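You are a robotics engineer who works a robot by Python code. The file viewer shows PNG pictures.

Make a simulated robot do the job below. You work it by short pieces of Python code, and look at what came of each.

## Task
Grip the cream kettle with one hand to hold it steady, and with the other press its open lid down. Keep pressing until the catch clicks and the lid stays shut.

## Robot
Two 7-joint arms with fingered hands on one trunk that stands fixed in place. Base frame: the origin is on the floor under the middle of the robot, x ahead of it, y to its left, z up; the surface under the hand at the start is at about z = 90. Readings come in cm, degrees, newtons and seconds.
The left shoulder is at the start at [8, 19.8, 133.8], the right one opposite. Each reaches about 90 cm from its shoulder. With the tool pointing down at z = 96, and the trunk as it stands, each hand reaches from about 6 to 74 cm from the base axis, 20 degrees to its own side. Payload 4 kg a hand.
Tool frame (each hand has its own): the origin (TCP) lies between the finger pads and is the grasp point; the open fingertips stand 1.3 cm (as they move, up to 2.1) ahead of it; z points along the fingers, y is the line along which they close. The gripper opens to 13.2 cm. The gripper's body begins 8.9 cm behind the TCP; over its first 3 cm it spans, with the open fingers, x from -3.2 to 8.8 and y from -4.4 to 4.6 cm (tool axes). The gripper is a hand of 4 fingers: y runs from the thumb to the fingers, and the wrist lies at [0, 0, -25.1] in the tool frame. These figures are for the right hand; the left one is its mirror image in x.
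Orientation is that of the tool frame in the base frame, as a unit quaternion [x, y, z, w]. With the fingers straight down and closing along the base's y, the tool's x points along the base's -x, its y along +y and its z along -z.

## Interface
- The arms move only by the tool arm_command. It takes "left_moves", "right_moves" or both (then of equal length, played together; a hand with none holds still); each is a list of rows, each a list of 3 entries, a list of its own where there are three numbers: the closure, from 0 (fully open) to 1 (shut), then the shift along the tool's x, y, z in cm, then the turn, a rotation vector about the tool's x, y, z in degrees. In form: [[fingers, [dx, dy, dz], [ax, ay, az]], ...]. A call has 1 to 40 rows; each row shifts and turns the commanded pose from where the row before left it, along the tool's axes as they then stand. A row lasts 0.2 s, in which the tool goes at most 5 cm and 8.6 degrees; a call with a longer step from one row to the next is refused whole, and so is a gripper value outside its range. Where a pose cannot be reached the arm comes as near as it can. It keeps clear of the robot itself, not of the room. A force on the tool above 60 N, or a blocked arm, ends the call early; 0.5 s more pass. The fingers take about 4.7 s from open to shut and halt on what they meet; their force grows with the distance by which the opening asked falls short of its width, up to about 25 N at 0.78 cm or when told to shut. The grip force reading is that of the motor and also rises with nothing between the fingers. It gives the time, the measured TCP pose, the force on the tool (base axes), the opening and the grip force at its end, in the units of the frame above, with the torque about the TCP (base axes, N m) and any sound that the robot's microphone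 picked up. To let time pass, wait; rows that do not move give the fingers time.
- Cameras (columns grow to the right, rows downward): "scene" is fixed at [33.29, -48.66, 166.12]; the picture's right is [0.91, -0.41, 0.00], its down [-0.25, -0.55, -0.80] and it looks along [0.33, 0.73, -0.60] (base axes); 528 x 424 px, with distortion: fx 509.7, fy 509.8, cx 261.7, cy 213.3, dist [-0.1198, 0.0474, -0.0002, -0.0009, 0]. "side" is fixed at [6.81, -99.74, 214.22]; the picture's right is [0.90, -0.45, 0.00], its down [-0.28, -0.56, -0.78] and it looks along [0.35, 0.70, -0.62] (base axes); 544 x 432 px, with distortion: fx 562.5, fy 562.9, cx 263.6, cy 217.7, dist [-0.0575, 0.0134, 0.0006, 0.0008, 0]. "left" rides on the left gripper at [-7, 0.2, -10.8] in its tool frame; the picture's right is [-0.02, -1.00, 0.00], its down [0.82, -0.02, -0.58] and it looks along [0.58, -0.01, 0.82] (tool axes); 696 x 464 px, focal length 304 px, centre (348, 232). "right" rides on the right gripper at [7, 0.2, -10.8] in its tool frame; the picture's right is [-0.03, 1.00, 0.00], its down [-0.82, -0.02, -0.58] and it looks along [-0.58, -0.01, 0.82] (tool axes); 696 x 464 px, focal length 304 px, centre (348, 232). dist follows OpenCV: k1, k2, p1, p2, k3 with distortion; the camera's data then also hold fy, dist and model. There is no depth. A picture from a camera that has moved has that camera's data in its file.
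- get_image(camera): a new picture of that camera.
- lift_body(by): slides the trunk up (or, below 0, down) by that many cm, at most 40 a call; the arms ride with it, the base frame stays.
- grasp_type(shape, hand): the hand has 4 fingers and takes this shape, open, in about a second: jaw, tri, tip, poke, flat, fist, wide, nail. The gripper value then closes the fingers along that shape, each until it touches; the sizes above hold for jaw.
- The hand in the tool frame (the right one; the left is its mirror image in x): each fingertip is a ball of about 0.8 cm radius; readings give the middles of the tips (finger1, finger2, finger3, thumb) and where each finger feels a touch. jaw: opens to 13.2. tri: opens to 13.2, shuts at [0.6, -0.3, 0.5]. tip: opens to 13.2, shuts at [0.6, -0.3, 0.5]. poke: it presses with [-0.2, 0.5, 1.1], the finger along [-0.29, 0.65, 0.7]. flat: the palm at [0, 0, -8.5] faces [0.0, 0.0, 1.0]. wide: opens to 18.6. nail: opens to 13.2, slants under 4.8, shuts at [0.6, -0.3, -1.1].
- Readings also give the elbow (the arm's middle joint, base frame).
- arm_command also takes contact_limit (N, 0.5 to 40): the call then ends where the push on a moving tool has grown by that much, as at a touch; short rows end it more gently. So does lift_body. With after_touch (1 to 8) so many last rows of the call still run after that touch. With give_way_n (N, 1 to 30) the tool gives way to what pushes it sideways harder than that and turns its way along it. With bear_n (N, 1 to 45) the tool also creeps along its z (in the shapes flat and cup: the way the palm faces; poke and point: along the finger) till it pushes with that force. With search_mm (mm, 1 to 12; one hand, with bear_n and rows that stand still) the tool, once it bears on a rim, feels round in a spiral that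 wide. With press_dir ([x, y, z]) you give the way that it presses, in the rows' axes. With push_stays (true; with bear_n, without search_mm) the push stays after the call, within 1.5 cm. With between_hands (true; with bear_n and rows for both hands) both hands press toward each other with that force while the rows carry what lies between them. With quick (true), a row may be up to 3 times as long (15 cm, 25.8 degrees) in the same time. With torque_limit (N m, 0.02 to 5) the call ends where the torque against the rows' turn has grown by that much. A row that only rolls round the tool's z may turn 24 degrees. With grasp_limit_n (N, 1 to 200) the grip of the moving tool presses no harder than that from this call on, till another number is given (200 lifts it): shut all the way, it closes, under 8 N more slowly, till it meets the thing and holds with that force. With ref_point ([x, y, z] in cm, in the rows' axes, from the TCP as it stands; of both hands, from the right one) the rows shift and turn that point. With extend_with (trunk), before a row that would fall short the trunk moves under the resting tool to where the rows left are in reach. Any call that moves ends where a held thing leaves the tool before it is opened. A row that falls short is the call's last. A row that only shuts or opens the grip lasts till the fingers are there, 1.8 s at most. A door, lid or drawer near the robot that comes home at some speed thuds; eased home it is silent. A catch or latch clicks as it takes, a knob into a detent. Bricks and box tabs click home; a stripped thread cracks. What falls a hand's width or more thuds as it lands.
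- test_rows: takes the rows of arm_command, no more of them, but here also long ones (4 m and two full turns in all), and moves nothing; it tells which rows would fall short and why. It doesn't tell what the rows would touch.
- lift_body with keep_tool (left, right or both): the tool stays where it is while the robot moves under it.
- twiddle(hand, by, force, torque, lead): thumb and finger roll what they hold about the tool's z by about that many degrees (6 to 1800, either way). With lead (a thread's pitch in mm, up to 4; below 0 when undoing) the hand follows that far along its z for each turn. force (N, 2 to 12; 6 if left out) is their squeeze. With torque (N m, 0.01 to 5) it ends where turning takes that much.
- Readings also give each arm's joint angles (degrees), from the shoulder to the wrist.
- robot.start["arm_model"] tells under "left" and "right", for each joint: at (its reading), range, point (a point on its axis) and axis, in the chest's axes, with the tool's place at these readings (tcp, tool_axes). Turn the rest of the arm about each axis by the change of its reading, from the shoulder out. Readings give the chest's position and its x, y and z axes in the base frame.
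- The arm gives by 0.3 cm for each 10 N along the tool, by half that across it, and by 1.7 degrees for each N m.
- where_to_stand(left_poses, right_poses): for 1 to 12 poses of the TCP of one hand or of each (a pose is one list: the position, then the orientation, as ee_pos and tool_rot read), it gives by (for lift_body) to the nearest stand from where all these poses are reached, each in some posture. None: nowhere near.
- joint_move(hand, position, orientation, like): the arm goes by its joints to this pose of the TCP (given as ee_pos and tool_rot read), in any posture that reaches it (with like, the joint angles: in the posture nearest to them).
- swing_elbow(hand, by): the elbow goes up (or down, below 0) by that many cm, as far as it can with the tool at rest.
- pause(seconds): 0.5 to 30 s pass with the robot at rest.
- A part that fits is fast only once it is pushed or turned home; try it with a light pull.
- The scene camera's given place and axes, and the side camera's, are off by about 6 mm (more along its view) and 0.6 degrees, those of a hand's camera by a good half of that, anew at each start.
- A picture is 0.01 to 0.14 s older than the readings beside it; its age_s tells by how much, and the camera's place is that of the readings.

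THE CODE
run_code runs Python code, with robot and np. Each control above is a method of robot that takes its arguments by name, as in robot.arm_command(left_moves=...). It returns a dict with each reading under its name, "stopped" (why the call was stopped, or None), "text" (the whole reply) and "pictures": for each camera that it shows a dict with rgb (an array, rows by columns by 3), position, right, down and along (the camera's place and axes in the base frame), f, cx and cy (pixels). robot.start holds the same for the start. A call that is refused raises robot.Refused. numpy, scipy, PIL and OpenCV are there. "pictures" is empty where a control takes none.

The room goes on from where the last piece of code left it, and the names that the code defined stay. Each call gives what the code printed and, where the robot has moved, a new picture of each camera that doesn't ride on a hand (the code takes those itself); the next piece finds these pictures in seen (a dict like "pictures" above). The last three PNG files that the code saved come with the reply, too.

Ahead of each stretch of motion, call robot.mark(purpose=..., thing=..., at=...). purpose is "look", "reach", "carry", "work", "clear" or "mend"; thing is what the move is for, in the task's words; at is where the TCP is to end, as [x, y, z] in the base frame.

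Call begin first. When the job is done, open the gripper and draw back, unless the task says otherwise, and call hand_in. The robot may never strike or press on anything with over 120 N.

Request:
begin()

```text
The code runs in /workdir/runs/start0.
time: 0.0
left_ee_pos: [68.11, 19.85, 112.95]
left_tool_rot: [0.0, 1.0, 0.001, 0.0]
left_wrist_force: [-1.0, -0.3, 0.8]
left_moment: [-0.01, 0.05, -0.01]
left_gripper_width: 13.19
left_gripper_force: 0.0
left_shape: jaw
left_fingertips: [[-1.78, 7.42, 0.54], [1.8, 7.49, 0.51], [1.76, -7.4, 0.5], [-1.87, -7.37, 0.47]]
left_joint angles: [0.0, 55.5, 45.0, 10.2, 56.1, -142.9, 146.1]
left_elbow: [37.98, 19.84, 130.87]
right_ee_pos: [68.16, -19.78, 110.21]
right_tool_rot: [0.0, 1.0, -0.001, 0.0]
right_wrist_force: [-0.8, 0.7, 0.0]
right_moment: [-0.02, -0.01, 0.04]
right_gripper_width: 13.21
right_gripper_force: 0.0
right_shape: jaw
right_fingertips: [[1.79, 7.4, 0.5], [-1.74, 7.42, 0.48], [-1.79, -7.4, 0.5], [1.75, -7.41, 0.53]]
right_joint angles: [0.0, 53.9, 29.0, 33.5, 111.9, 157.3, 21.9]
right_elbow: [38.49, -19.93, 125.41]
trunk travel left (down, up): [-74.8, 9.2]
chest position: [0.58, -0.13, 133.75]
chest axes: [[1.0, 0.0, -0.0041], [0.0, 1.0, 0.0], [0.0041, 0.0, 1.0]]
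at 0 s; pictures: scene, side
```

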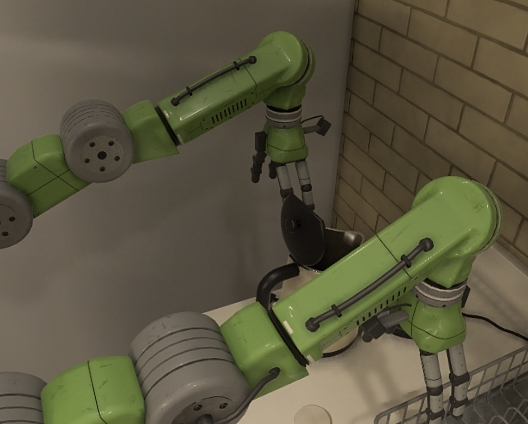

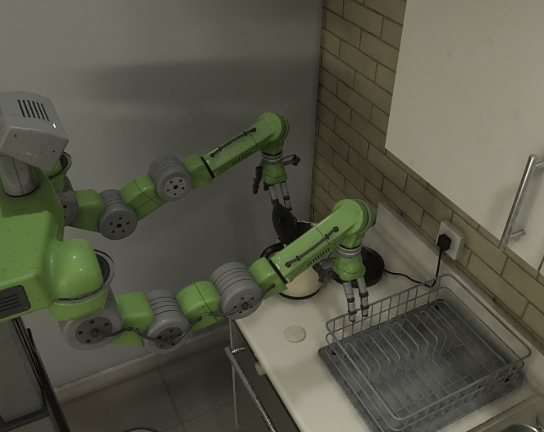

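```python
from PIL import Image
import cv2
P={}
for c in ['left','right','scene','side']:
    r=robot.get_image(camera=c)
    P[c]=r['pictures'][c]
    print(c,{k:v for k,v in P[c].items() if k!='rgb'})
def save(p,name,s=2,box=None):
    im=Image.fromarray(np.asarray(p['rgb']).astype(np.uint8))
    if box: im=im.crop(box)
    im=im.resize((int(im.width*s),int(im.height*s)),Image.LANCZOS); im.save(name)
save(P['left'],'l.png');save(P['right'],'r.png');save(P['scene'],'s.png',4,(220,160,450,400))
print(robot.start['arm_model'])
print(robot.start.keys())
```

```text
left {'position': array([ 75.11,  19.98, 123.74]), 'right': array([ 2.350e-02, -9.997e-01, -5.000e-04]), 'down': array([-0.8164, -0.0195,  0.5771]), 'along': array([-0.577 , -0.0131, -0.8167]), 'f': 304.4, 'cx': 348.0, 'cy': 232.0, 'age_s': 0.028}
right {'position': array([ 61.19, -19.52, 121.22]), 'right': array([2.600e-02, 9.997e-01, 3.000e-04]), 'down': array([ 0.8171, -0.0214,  0.5761]), 'along': array([ 0.5759, -0.0147, -0.8174]), 'f': 304.4, 'cx': 348.0, 'cy': 232.0, 'age_s': 0.03}
scene {'position': array([ 33.29, -48.66, 166.12]), 'right': array([ 0.9106, -0.4133,  0.    ]), 'down': array([-0.2485, -0.5475, -0.7991]), 'along': array([ 0.3303,  0.7276, -0.6012]), 'f': 509.7, 'cx': 261.7, 'cy': 213.3, 'fy': 509.8, 'dist': array([-0.1198,  0.0474, -0.0002, -0.0009,  0.    ]), 'model': 'radial', 'age_s': 0.038}
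side {'position': array([  6.81, -99.74, 214.22]), 'right': array([ 0.8955, -0.445 ,  0.    ]), 'down': array([-0.2761, -0.5556, -0.7842]), 'along': array([ 0.349 ,  0.7023, -0.6204]), 'f': 562.5, 'cx': 263.6, 'cy': 217.7, 'fy': 562.9, 'dist': array([-0.0575,  0.0134,  0.0006,  0.0008,  0.    ]), 'model': 'radial', 'age_s': 0.044}
{'left': {'at': [0.0, 55.51, 44.98, 10.2, 56.06, -142.95, 146.09], 'range': [[-107.0, 107.0], [-66.0, 124.0], [-26.0, 95.0], [2.0, 147.0], [-164.0, 164.0], [-164.0, 164.0], [-172.0, 172.0]], 'point': [[7.42, 19.75, 10.05], [7.46, 19.75, 0.04], [21.34, 19.75, -9.41], [37.17, 19.75, -2.75], [47.57, 19.76, -2.63], [66.95, 19.76, 4.78], [67.02, 19.77, -2.22]], 'axis': [[-0.0041, 0.0, 1.0], [0.0, -1.0, 0.0], [0.0, -1.0, 0.0], [0.0, -1.0, 0.0], [-0.9341, 0.0, -0.3571], [-0.7237, -0.4834, 0.4925], [-0.0094, -0.0019, 1.0]], 'slides': [False, False, False, False, False, False, False], 'tcp': [67.19, 19.8, -20.35], 'tool_axes': [[-1.0, 0.0008, -0.0094], [0.0008, 1.0, 0.0019], [0.0094, 0.0019, -1.0]]}, 'right': {'at': [0.0, 53.91, 28.98, 33.52, 111.93, 157.27, 21.94], 'range': [[-107.0, 107.0], [-66.0, 124.0], [-26.0, 95.0], [2.0, 147.0], [-164.0, 164.0], [-164.0, 164.0], [-172.0, 172.0]], 'point': [[7.42, -19.75, 10.05], [7.46, -19.75, 0.05], [21.07, -19.75, -9.79], [38.17, -19.75, -8.23], [48.51, -19.75, -7.07], [67.06, -19.75, 2.24], [67.11, -19.75, -4.76]], 'axis': [[0.0041, 0.0, -1.0], [0.0, -1.0, 0.0], [0.0, -1.0, 0.0], [0.0, -1.0, 0.0], [0.8938, 0.0, 0.4484], [0.8072, 0.3235, -0.4937], [0.0078, 0.0006, -1.0]], 'slides': [False, False, False, False, False, False, False], 'tcp': [67.26, -19.74, -22.9], 'tool_axes': [[-1.0, 0.0004, -0.0078], [0.0004, 1.0, 0.0006], [0.0078, 0.0006, -1.0]]}}
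dict_keys(['stopped', 'text', 'time', 'left_ee_pos', 'left_tool_rot', 'left_wrist_force', 'left_moment', 'left_gripper_width', 'left_gripper_force', 'left_shape', 'left_fingertips', 'left_joint angles', 'left_elbow', 'right_ee_pos', 'right_tool_rot', 'right_wrist_force', 'right_moment', 'right_gripper_width', 'right_gripper_force', 'right_shape', 'right_fingertips', 'right_joint angles', 'right_elbow', 'trunk travel left (down, up)', 'chest position', 'chest axes', 'pictures', 'arm_model'])
at 0 s; pictures: l.png, r.png, s.png
```

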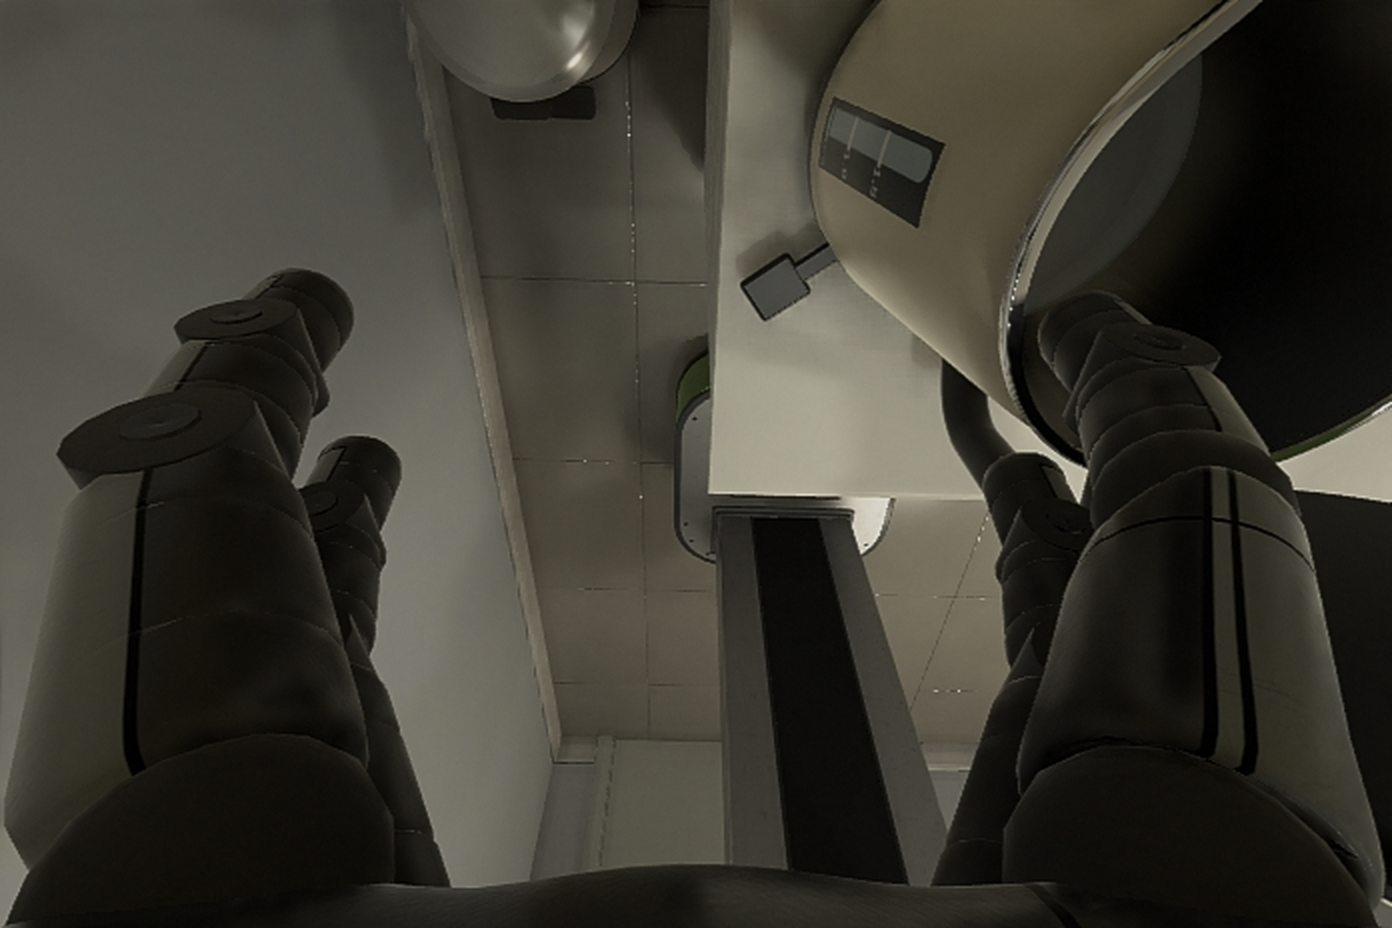

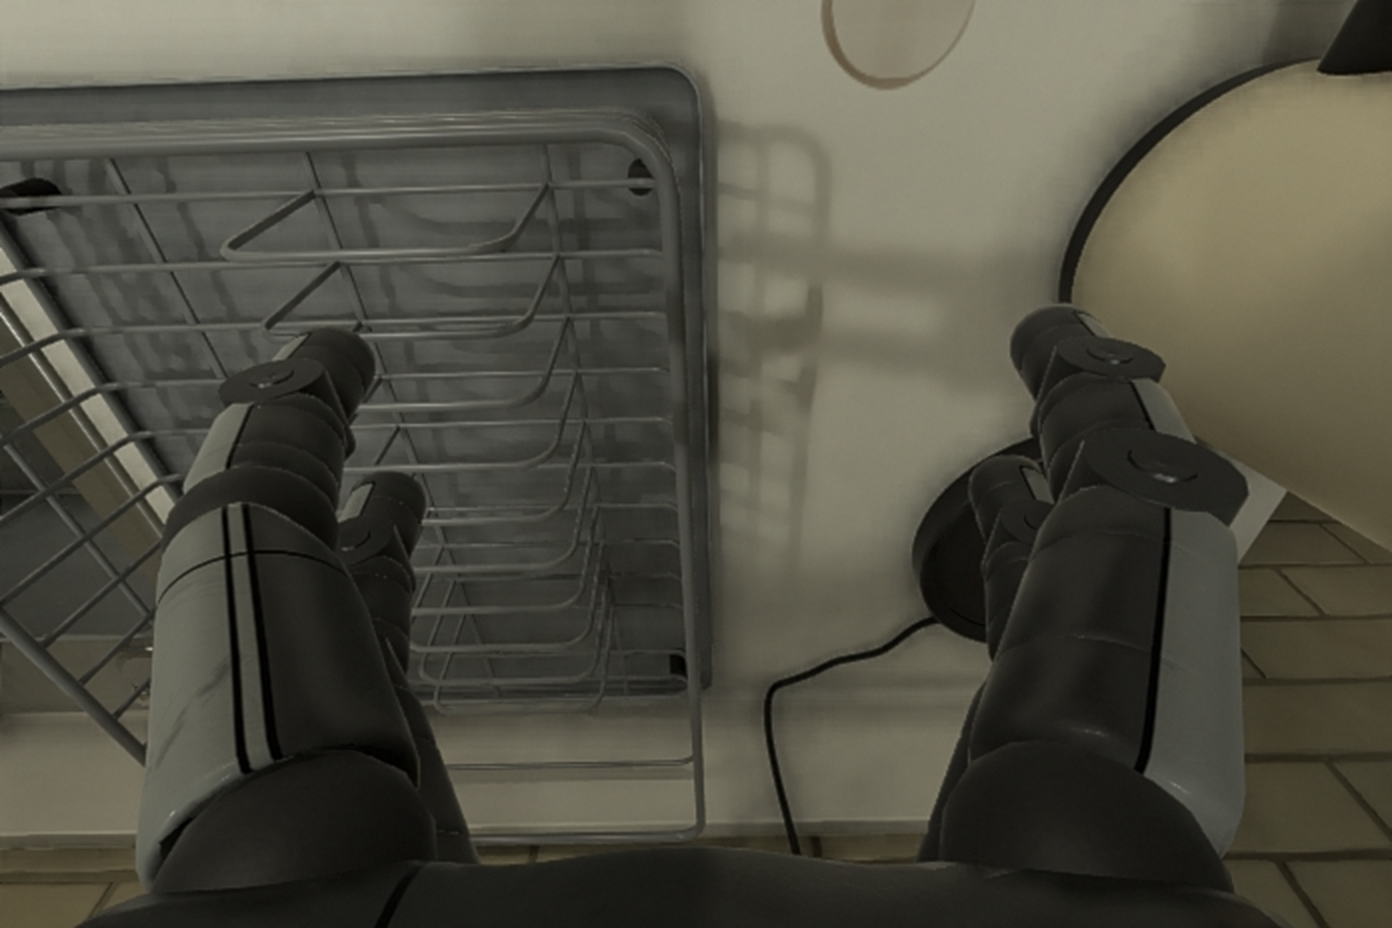

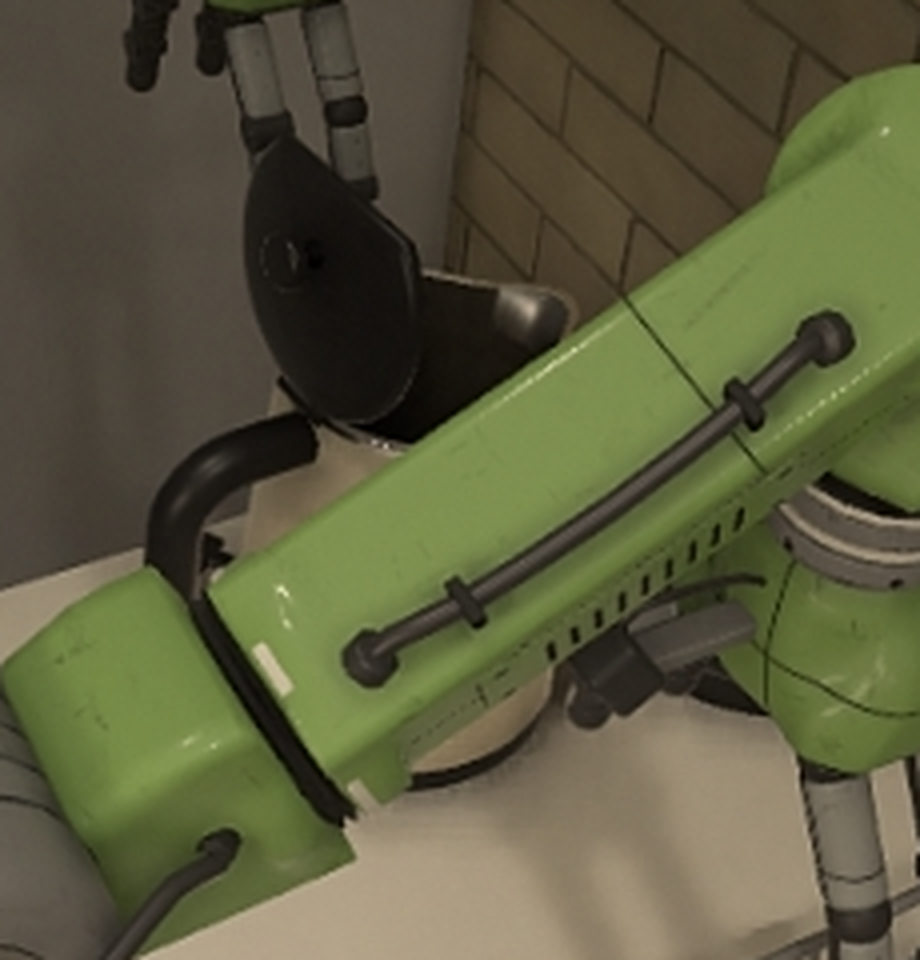

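```python
def enh(p,name,s,box,g=0.6):
    a=np.asarray(p['rgb']).astype(float)/255
    a=(a**g*255).astype(np.uint8)
    im=Image.fromarray(a)
    if box: im=im.crop(box)
    im=im.resize((int(im.width*s),int(im.height*s)),Image.BICUBIC); im.save(name)
enh(P['side'],'a.png',7,(240,180,400,320))
enh(P['scene'],'b.png',8,(245,185,375,315),0.5)
enh(P['left'],'c.png',3,(340,0,696,400),0.55)
```

```text
at 0 s; pictures: a.png, b.png, c.png
```

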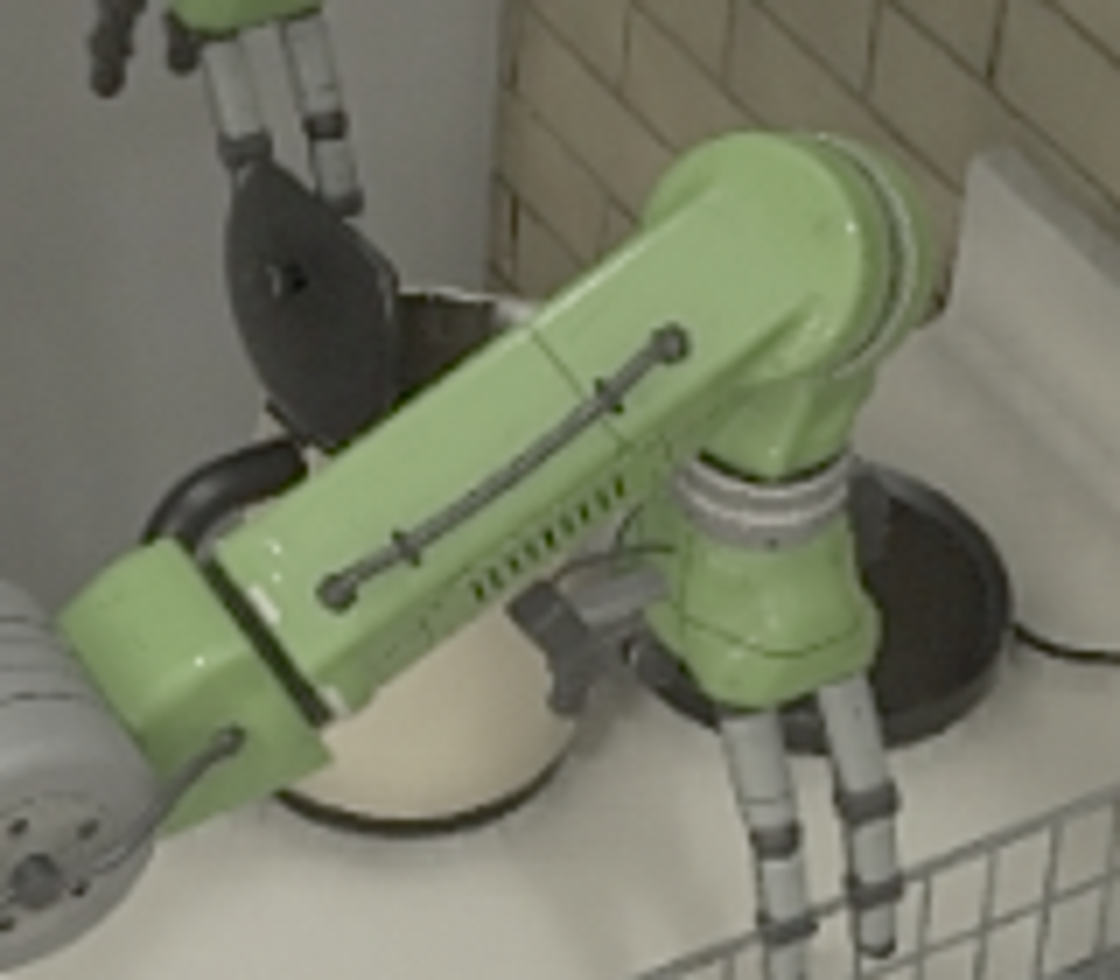

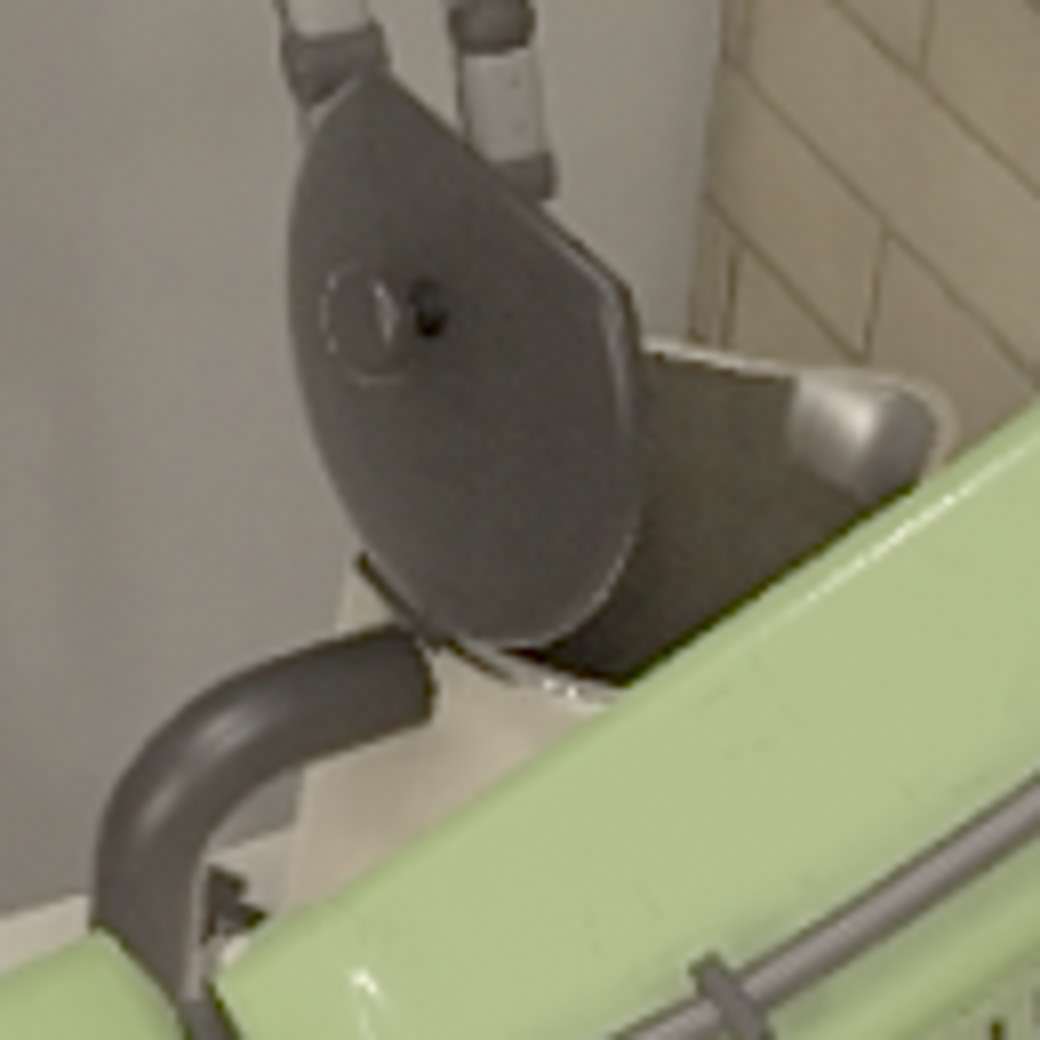

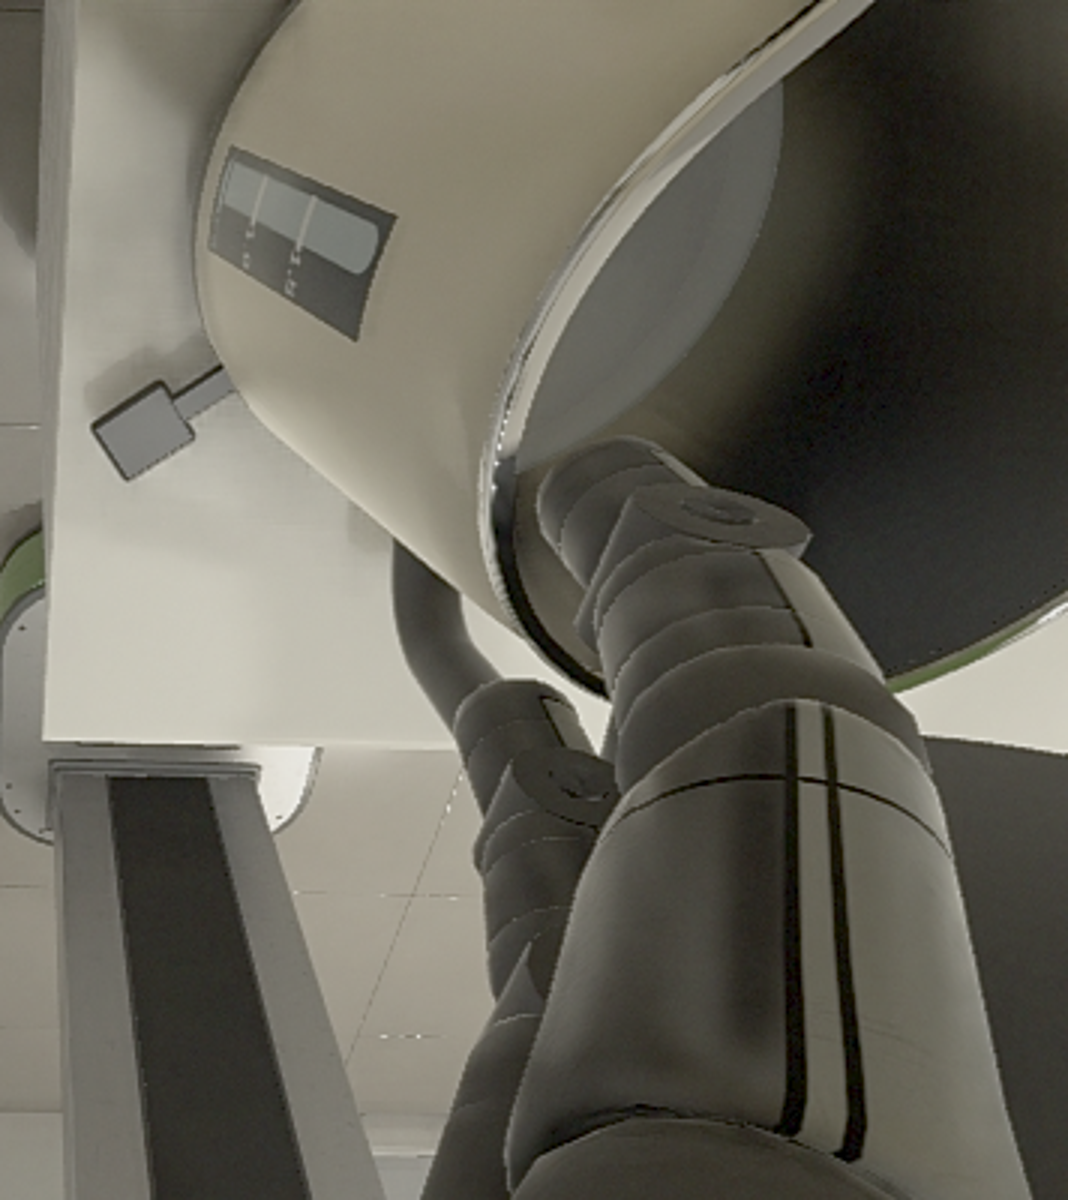

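```python
from scipy.optimize import least_squares
from scipy.spatial.transform import Rotation as Rot
def Kd(p):
    K=np.array([[p['f'],0,p['cx']],[0,p.get('fy',p['f']),p['cy']],[0,0,1.]])
    d=np.array(p.get('dist',np.zeros(5)),float)
    return K,d
def Rc(p): return np.array([p['right'],p['down'],p['along']],float)
def ray(p,uv):
    K,d=Kd(p)
    n=cv2.undistortPoints(np.array([[uv]],float),K,d)[0,0]
    v=Rc(p).T@np.array([n[0],n[1],1]); return np.array(p['position'],float),v/np.linalg.norm(v)
def proj(p,X):
    K,d=Kd(p); X=np.atleast_2d(X).astype(float)
    Y=(X-p['position'])@Rc(p).T
    uv=cv2.projectPoints(Y,np.zeros(3),np.zeros(3),K,d)[0][:,0]
    uv[Y[:,2]<0.5]=np.nan
    return uv
def onz(p,uv,z):
    o,v=ray(p,uv); return o+v*(z-o[2])/v[2]
def tri(obs):
    A=np.zeros((3,3));b=np.zeros(3)
    for p,uv in obs:
        o,v=ray(p,uv);M=np.eye(3)-np.outer(v,v);A+=M;b+=M@o
    X=np.linalg.solve(A,b)
    return X,[np.round(proj(p,X)[0]-uv,1) for p,uv in obs]
def circ(pts):
    pts=np.array(pts)[:,:2]
    A=np.c_[2*pts,np.ones(len(pts))];s=np.linalg.lstsq(A,(pts**2).sum(1),rcond=None)[0]
    r=np.sqrt(s[2]+s[0]**2+s[1]**2);return s[:2],r,np.round(np.linalg.norm(pts-s[:2],axis=1)-r,2)
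np.set_printoptions(precision=2,suppress=True)
sa=lambda x,y:(240+x/7,180+y/7)
sb=lambda x,y:(245+x/8,185+y/8)
sc=lambda x,y:(340+x/3,y/3)
s4=lambda x,y:(220+x/4,160+y/4)
h=lambda x,y:(x/2,y/2)
foot=[onz(P['right'],h(*u),90) for u in [(1060,290),(1072,232),(1125,158),(1200,96),(1270,66)]]+[onz(P['side'],sa(*u),90) for u in [(280,803),(400,838),(500,818),(565,762)]]+[onz(P['scene'],s4(*u),90) for u in [(410,790),(500,765),(550,710)]]+[onz(P['left'],sc(*u),90.5) for u in [(290,5),(225,110),(196,220)]]
print(np.array(foot));print(circ(foot))
rim=[(P['left'],sc(*u)) for u in [(830,5),(700,112),(590,235),(520,370),(493,480),(505,590),(560,665),(960,665),(1060,610)]]+[(P['scene'],sb(*u)) for u in [(650,345),(740,360),(365,565),(470,660),(570,690)]]
for z in np.arange(106,116,1.):
    print(z,circ([onz(p,u,z) for p,u in rim]))
print(tri([(P['scene'],sb(372,68)),(P['side'],sa(262,162))]))
print(tri([(P['scene'],sb(615,283)),(P['side'],sa(388,265))]))
print(tri([(P['scene'],sb(425,310)),(P['side'],sa(293,280))]))
print('switch',[onz(P['left'],sc(143,430),z) for z in (91,92,93)], tri([(P['left'],sc(143,430)),(P['scene'],sb(215,895))]))
print('counter',[onz(P['left'],sc(*u),90) for u in [(45,740),(75,5),(460,750)]])
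```

```text
[[72.57 -0.79 90.  ]
 [69.64 -1.12 90.  ]
 [66.37  0.24 90.  ]
 [63.96  2.6  90.  ]
 [62.92  5.11 90.  ]
 [64.38  4.93 90.  ]
 [68.04  0.8  90.  ]
 [72.48 -0.1  90.  ]
 [76.73  1.54 90.  ]
 [67.15 -0.87 90.  ]
 [71.62 -1.4  90.  ]
 [75.47  0.36 90.  ]
 [76.37 12.3  90.5 ]
 [73.77 13.8  90.5 ]
 [70.74 14.29 90.5 ]]
(array([70.9 ,  6.64]), np.float64(7.671933548460208), array([-0.06,  0.19,  0.17,  0.35,  0.45, -0.94, -1.17, -0.76,  0.07,
        0.72,  0.39,  0.09,  0.21,  0.05, -0.01]))
106.0 (array([71.78,  4.2 ]), np.float64(7.94780439607452), array([-2.59, -2.49, -2.06, -1.53, -0.89, -0.06,  0.65,  2.02,  1.87,
        3.3 ,  2.74,  0.82, -1.99, -4.03]))
107.0 (array([71.49,  4.67]), np.float64(7.299767897162847), array([-1.61, -1.54, -1.25, -0.92, -0.5 ,  0.06,  0.53,  1.47,  1.34,
        2.36,  1.87,  0.65, -1.59, -3.23]))
108.0 (array([71.13,  5.28]), np.float64(6.695317994069372), array([-0.71, -0.71, -0.56, -0.44, -0.24,  0.05,  0.29,  0.91,  0.83,
        1.29,  0.92,  0.53, -0.96, -2.04]))
109.0 (array([70.68,  5.95]), np.float64(6.213224773457147), array([ 0.11,  0.03,  0.03, -0.07, -0.11, -0.1 , -0.12,  0.21,  0.21,
        0.09, -0.08,  0.49, -0.11, -0.65]))
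110.0 (array([70.15,  6.55]), np.float64(5.955803067492879), array([ 0.83,  0.68,  0.54,  0.24, -0.03, -0.36, -0.7 , -0.82, -0.69,
       -1.19, -1.02,  0.53,  0.76,  0.66]))
111.0 (array([69.54,  6.99]), np.float64(5.98202663350999), array([ 1.41,  1.23,  0.99,  0.54,  0.06, -0.6 , -1.33, -2.27, -1.99,
       -2.45, -1.81,  0.56,  1.46,  1.66]))
112.0 (array([68.86,  7.29]), np.float64(6.2849333660637035), array([ 1.85,  1.66,  1.38,  0.82,  0.19, -0.74, -1.82, -4.11, -3.54,
       -3.58, -2.36,  0.5 ,  1.89,  2.31]))
113.0 (array([68.1 ,  7.53]), np.float64(6.826525538436273), array([ 2.17,  1.98,  1.66,  1.04,  0.33, -0.76, -2.07, -5.93, -4.79,
       -4.32, -2.64,  0.32,  2.09,  2.68]))
114.0 (array([67.23,  7.78]), np.float64(7.571917463681906), array([ 2.35,  2.16,  1.82,  1.17,  0.42, -0.74, -2.1 , -5.8 , -4.92,
       -4.55, -2.71,  0.05,  2.12,  2.87]))
115.0 (array([66.24,  8.1 ]), np.float64(8.503226318489505), array([ 2.43,  2.23,  1.87,  1.22,  0.45, -0.69, -2.  , -4.96, -4.36,
       -4.43, -2.6 , -0.26,  2.06,  2.94]))
(array([ 74.74,  27.38, 106.21]), [array([0.8, 0.1]), array([-0.5, -0.1])])
(array([ 78.52,  21.47, 102.62]), [array([-0.6, -1.7]), array([0.4, 1. ])])
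(array([92.4 , 55.64, 72.61]), [array([-0.4, -0.6]), array([0.3, 0.4])])
switch [array([63.94, 15.4 , 91.  ]), array([64.28, 15.54, 92.  ]), array([64.62, 15.68, 93.  ])] (array([64.37, 15.38, 91.74]), [array([ 1.3, -1.7]), array([-1. , -0.3])])
counter [array([48.77, 18.4 , 90.  ]), array([76.24, 18.52, 90.  ]), array([48.64, -1.21, 90.  ])]
at 0 s; pictures: none, as the robot has not moved
```

```python
from PIL import ImageDraw
S=robot.start
def pose(r,hn): return np.array(r[hn+'_ee_pos'],float),Rot.from_quat(r[hn+'_tool_rot'])
def tips(r,hn):
    p,R=pose(r,hn); return p+R.apply(np.array(r[hn+'_fingertips']))
def over(p,name,s,box,sets,g=0.55):
    a=np.asarray(p['rgb']).astype(float)/255
    im=Image.fromarray((a**g*255).astype(np.uint8))
    if box is None: box=(0,0,im.width,im.height)
    im=im.crop(box); im=im.resize((int(im.width*s),int(im.height*s)),Image.BICUBIC)
    d=ImageDraw.Draw(im)
    for X,col in sets:
        for u in proj(p,X):
            if np.isnan(u[0]): continue
            x,y=(u[0]-box[0])*s,(u[1]-box[1])*s
            if abs(x)<1e4 and abs(y)<1e4: d.ellipse([x-2,y-2,x+2,y+2],fill=col)
    im.save(name)
def ring(c,r,z,n=60):
    t=np.linspace(0,2*np.pi,n,endpoint=False);return np.c_[c[0]+r*np.cos(t),c[1]+r*np.sin(t),np.full(n,z)]
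sets=[(tips(S,'left'),'red'),(tips(S,'right'),'red'),(ring([70.7,6.4],7.8,90),'cyan'),(ring([70.7,6.2],6.1,109.2),'yellow')]
over(P['scene'],'a.png',4,(240,130,500,424),sets)
over(P['side'],'b.png',7,(240,180,400,335),sets)
over(P['left'],'c.png',2,None,sets)
```

```text
at 0 s; pictures: a.png, b.png, c.png
```

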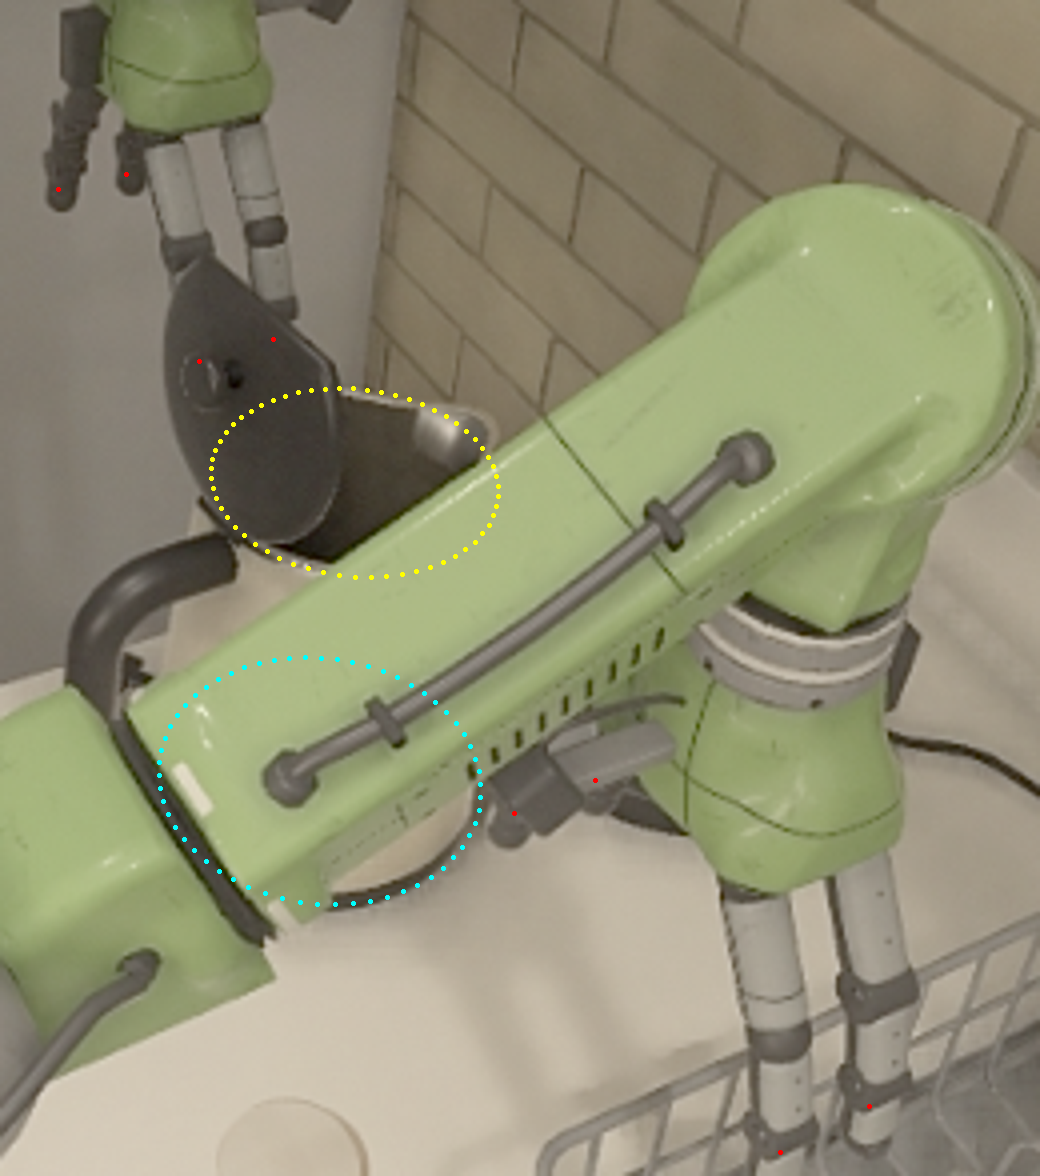

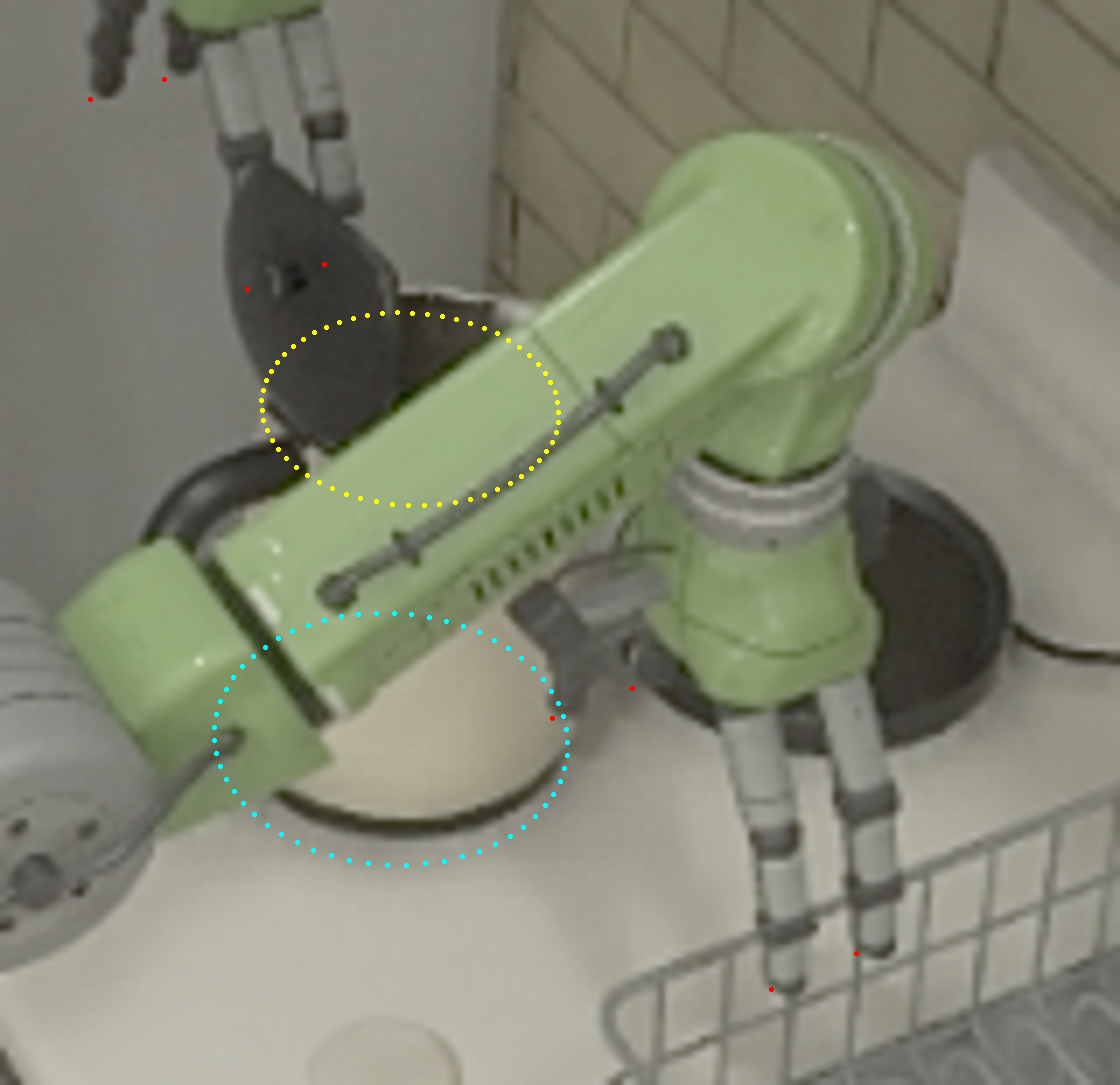

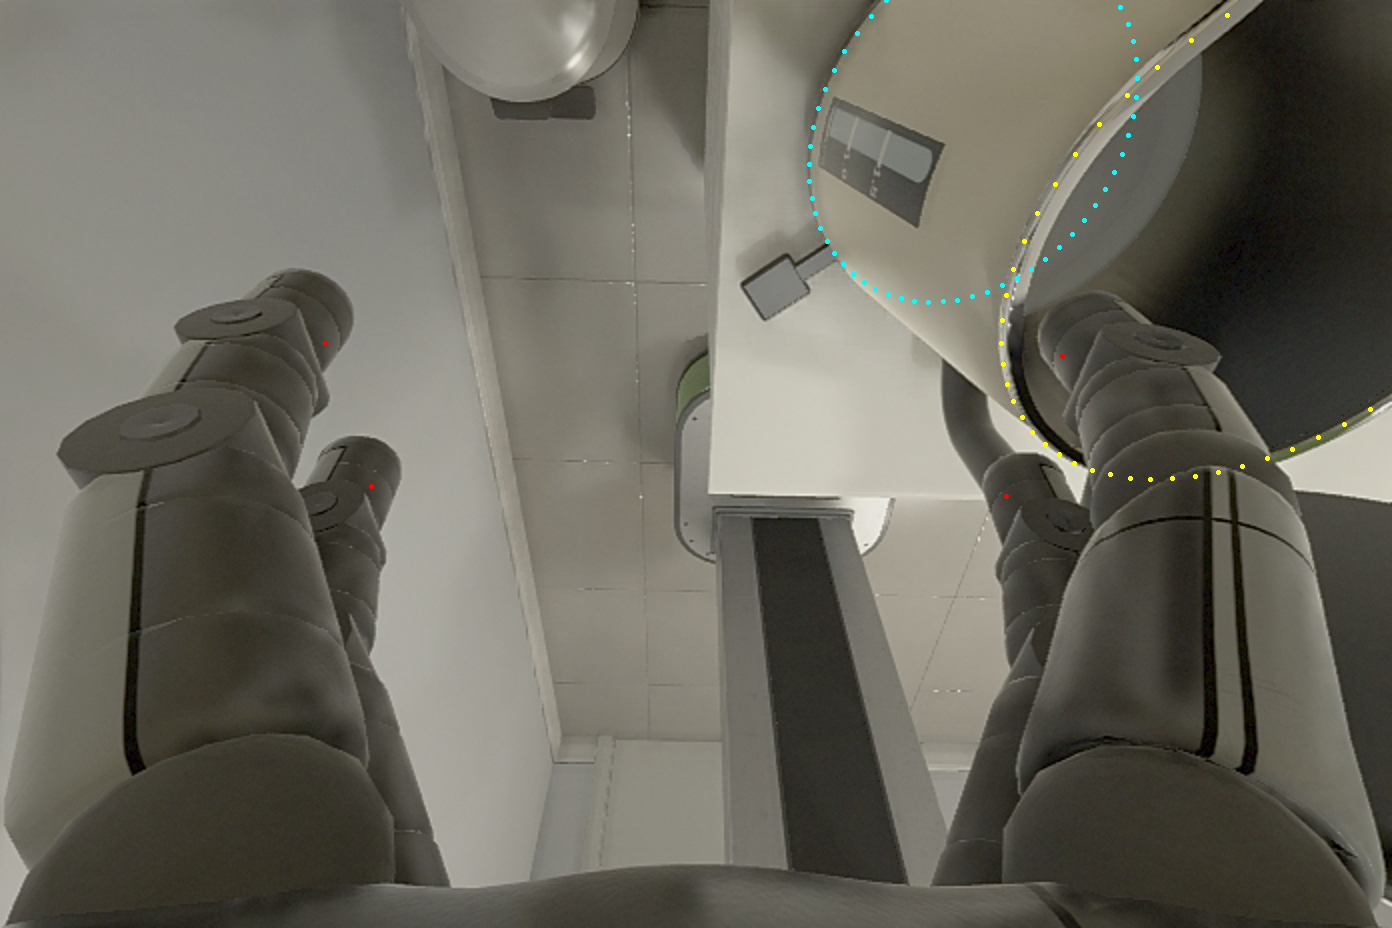

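```python
def fix(p,c):
    q=dict(p)
    if c=='scene': q['cx']=p['cx']+0.3;q['cy']=p['cy']+2.5
    if c=='side': q['cx']=p['cx']+2.3;q['cy']=p['cy']-3.0
    return q
Q={c:fix(P[c],c) for c in P}
rim=[(Q['left'],sc(*u)) for u in [(830,5),(700,112),(590,235),(520,370),(493,480),(505,590),(560,665),(960,665),(1060,610)]]+[(Q['scene'],sb(*u)) for u in [(650,345),(740,360),(365,565),(470,660),(570,690)]]+[(Q['side'],sa(*u)) for u in [(410,290),(470,297),(272,410)]]
for z in np.arange(108.5,111,.5):
    print(z,circ([onz(p,u,z) for p,u in rim]))
foot=[onz(Q['right'],h(*u),90) for u in [(1060,290),(1072,232),(1125,158),(1200,96),(1270,66)]]+[onz(Q['side'],sa(*u),90) for u in [(280,803),(400,838),(500,818),(565,762)]]+[onz(Q['scene'],s4(*u),90) for u in [(410,790),(500,765),(550,710)]]+[onz(Q['left'],sc(*u),90.5) for u in [(290,5),(225,110),(196,220)]]
print(circ(foot))
C=np.array([70.7,6.4,0])
def onplane(p,uv,X0,n):
    o,v=ray(p,uv);return o+v*((X0-o)@n)/(v@n)
for th in (190,195,200,205,210):
    d=np.array([np.cos(np.radians(th)),np.sin(np.radians(th)),0]);n=np.array([-d[1],d[0],0])
    print('th',th)
    for nm,p,us in [('scene',Q['scene'],[sb(420,670),sb(300,705),sb(200,760),sb(150,850),sb(148,930),sb(945,415),sb(495,175),sb(425,310),sb(355,322)]),('left',Q['left'],[sc(425,570),sc(432,630),sc(470,695)]),('right',Q['right'],[h(1365,68)])]:
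        print(' ',nm,[ (round(float((X-C)@d),1),round(float(X[2]),1)) for X in [onplane(p,u,C,n) for u in us]])
print('window',[onz(Q['left'],sc(*u),z) for u,z in [((220,197),93),((378,278),101)]])
print('lid top',[[onz(Q['scene'],u,z) for u in (sb(372,68),sb(615,283))] for z in (119,120,121)])
```

```text
108.5 (array([71.17,  5.83]), np.float64(6.578467592578028), array([-0.76, -0.8 , -0.69, -0.61, -0.44, -0.16,  0.07,  0.78,  0.73,
        0.99,  0.65,  0.51, -0.73, -1.65,  0.7 ,  0.36,  0.38]))
109.0 (array([70.86,  6.1 ]), np.float64(6.281301693023048), array([-0.18, -0.27, -0.25, -0.31, -0.28, -0.2 , -0.13,  0.37,  0.37,
        0.53,  0.31,  0.48, -0.35, -1.  ,  0.24,  0.06,  0.39]))
109.5 (array([70.52,  6.4 ]), np.float64(6.029734727496747), array([ 0.36,  0.23,  0.15, -0.04, -0.16, -0.28, -0.38, -0.08, -0.01,
        0.04, -0.03,  0.46,  0.07, -0.33, -0.25, -0.23,  0.41]))
110.0 (array([70.15,  6.7 ]), np.float64(5.841944433054791), array([ 0.86,  0.68,  0.52,  0.2 , -0.07, -0.39, -0.69, -0.6 , -0.45,
       -0.49, -0.37,  0.43,  0.49,  0.34, -0.79, -0.5 ,  0.44]))
110.5 (array([69.77,  7.  ]), np.float64(5.73410815886731), array([ 1.29,  1.08,  0.84,  0.41,  0.  , -0.52, -1.04, -1.2 , -0.94,
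       -1.05, -0.69,  0.41,  0.89,  0.95, -1.35, -0.73,  0.47]))
(array([70.58,  6.75]), np.float64(7.776561163873091), array([ 0.01,  0.15, -0.02,  0.03,  0.06,  0.07, -0.09, -0.14, -0.07,
        0.01, -0.04,  0.02,  0.25, -0.04, -0.23]))
th 190
  scene [(6.6, 108.6), (9.7, 109.3), (12.2, 109.1), (13.4, 107.3), (13.4, 105.0), (-8.2, 108.5), (5.5, 120.8), (7.0, 118.2), (8.7, 118.7)]
  left [(11.5, 92.7), (13.4, 93.9), (13.8, 97.7)]
  right [(8.0, 94.6)]
th 195
  scene [(7.1, 109.4), (10.4, 110.4), (13.0, 110.5), (14.3, 108.8), (14.3, 106.6), (-9.2, 107.6), (5.9, 121.3), (7.6, 118.9), (9.4, 119.5)]
  left [(13.2, 89.8), (15.6, 90.7), (16.1, 94.8)]
  right [(8.2, 95.4)]
th 200
  scene [(7.9, 110.3), (11.4, 111.6), (14.1, 112.0), (15.5, 110.6), (15.5, 108.4), (-10.5, 106.3), (6.5, 121.9), (8.3, 119.7), (10.2, 120.4)]
  left [(15.7, 86.0), (18.9, 86.2), (19.6, 90.6)]
  right [(8.5, 96.2)]
th 205
  scene [(8.8, 111.4), (12.6, 113.2), (15.6, 113.9), (17.0, 112.7), (17.0, 110.6), (-12.3, 104.7), (7.3, 122.6), (9.3, 120.6), (11.4, 121.6)]
  left [(19.4, 80.3), (24.2, 79.1), (25.3, 84.2)]
  right [(8.9, 97.1)]
th 210
  scene [(10.1, 112.8), (14.3, 115.1), (17.5, 116.3), (19.0, 115.3), (19.1, 113.3), (-15.0, 102.3), (8.4, 123.5), (10.6, 121.9), (13.0, 123.1)]
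  left [(25.8, 70.9), (34.0, 66.4), (35.9, 72.3)]
  right [(9.4, 98.2)]
window [array([71.69, 14.09, 93.  ]), array([ 71.03,  11.74, 101.  ])]
lid top [[array([ 66.07,  11.89, 119.  ]), array([ 67.  ,   3.54, 119.  ])], [array([ 65.38,  10.61, 120.  ]), array([ 66.28,   2.44, 120.  ])], [array([ 64.68,   9.32, 121.  ]), array([ 65.57,   1.33, 121.  ])]]
at 0 s; pictures: none, as the robot has not moved
```

```python
C=np.array([70.55,6.6,0])
for th in (183,186,188):
    d=np.array([np.cos(np.radians(th)),np.sin(np.radians(th)),0]);n=np.array([-d[1],d[0],0])
    print('th',th)
    for nm,p,us in [('scene',Q['scene'],[sb(420,670),sb(300,705),sb(200,760),sb(150,850),sb(148,930),sb(945,415),sb(495,175),sb(425,310),sb(355,322)]),('side',Q['side'],[sa(300,460),sa(230,478),sa(185,510),sa(168,545),sa(325,213),sa(293,280)]),('left',Q['left'],[sc(425,570),sc(432,630),sc(470,695)]),('right',Q['right'],[h(1365,68)])]:
        print(' ',nm,[ (round(float((X-C)@d),1),round(float(X[2]),1)) for X in [onplane(p,u,C,n) for u in us]])
th=186
d=np.array([np.cos(np.radians(th)),np.sin(np.radians(th)),0]);n=np.array([-d[1],d[0],0]);Z=np.array([0,0,1.])
def K(r,s,z): return C+d*r+n*s+Z*z
hp=np.array([(6.2,108),(9.2,108.4),(11.5,108),(12.7,106),(12.7,103.5),(12.4,99.5),(12,96),(10.3,94.4),(7.7,94.2)])
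H=np.array([K(r,0,z) for r,z in np.c_[np.interp(np.arange(0,8.01,.25),np.arange(9),hp[:,0]),np.interp(np.arange(0,8.01,.25),np.arange(9),hp[:,1])]])
def lid(a,rh=5.9,zh=110,R=5.8,cut=4.3):
    t=np.linspace(0,2*np.pi,70);u=np.minimum(R*np.cos(t),cut)+rh;s=R*np.sin(t);a=np.radians(a)
    return np.array([K(rh-ui*np.cos(a),si,zh+ui*np.sin(a)) for ui,si in zip(u,s)])
sets=[(H,'red'),(lid(86),'lime'),(ring(C,7.8,90),'cyan'),(ring(C,6.05,109.6),'yellow')]
over(Q['scene'],'a.png',7,(245,185,375,335),sets)
over(Q['right'],'b.png',2,None,sets)
over(Q['left'],'c.png',2,None,sets)
```

```text
th 183
  scene [(5.8, 107.5), (8.7, 107.8), (11.0, 107.2), (12.2, 105.2), (12.2, 102.8), (-7.6, 109.4), (4.7, 120.0), (6.1, 117.2), (7.7, 117.5)]
  side [(5.6, 107.3), (8.9, 107.8), (11.0, 107.0), (11.8, 105.4), (4.8, 119.8), (6.2, 117.0)]
  left [(9.5, 96.1), (10.9, 97.6), (11.2, 101.0)]
  right [(7.7, 93.3)]
th 186
  scene [(6.0, 107.9), (8.9, 108.3), (11.3, 107.9), (12.5, 105.9), (12.6, 103.6), (-8.0, 108.9), (4.9, 120.2), (6.3, 117.5), (8.0, 117.9)]
  side [(5.8, 107.6), (9.2, 108.3), (11.4, 107.6), (12.2, 106.1), (4.9, 120.0), (6.4, 117.3)]
  left [(10.1, 94.9), (11.7, 96.4), (12.0, 99.9)]
  right [(7.7, 93.7)]
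th 188
  scene [(6.1, 108.1), (9.2, 108.6), (11.6, 108.4), (12.8, 106.4), (12.8, 104.1), (-8.3, 108.6), (5.0, 120.4), (6.5, 117.8), (8.2, 118.2)]
  side [(6.0, 107.9), (9.5, 108.6), (11.6, 108.0), (12.5, 106.6), (5.1, 120.2), (6.5, 117.5)]
  left [(10.5, 94.1), (12.3, 95.5), (12.6, 99.1)]
  right [(7.8, 94.0)]
at 0 s; pictures: a.png, b.png, c.png
```

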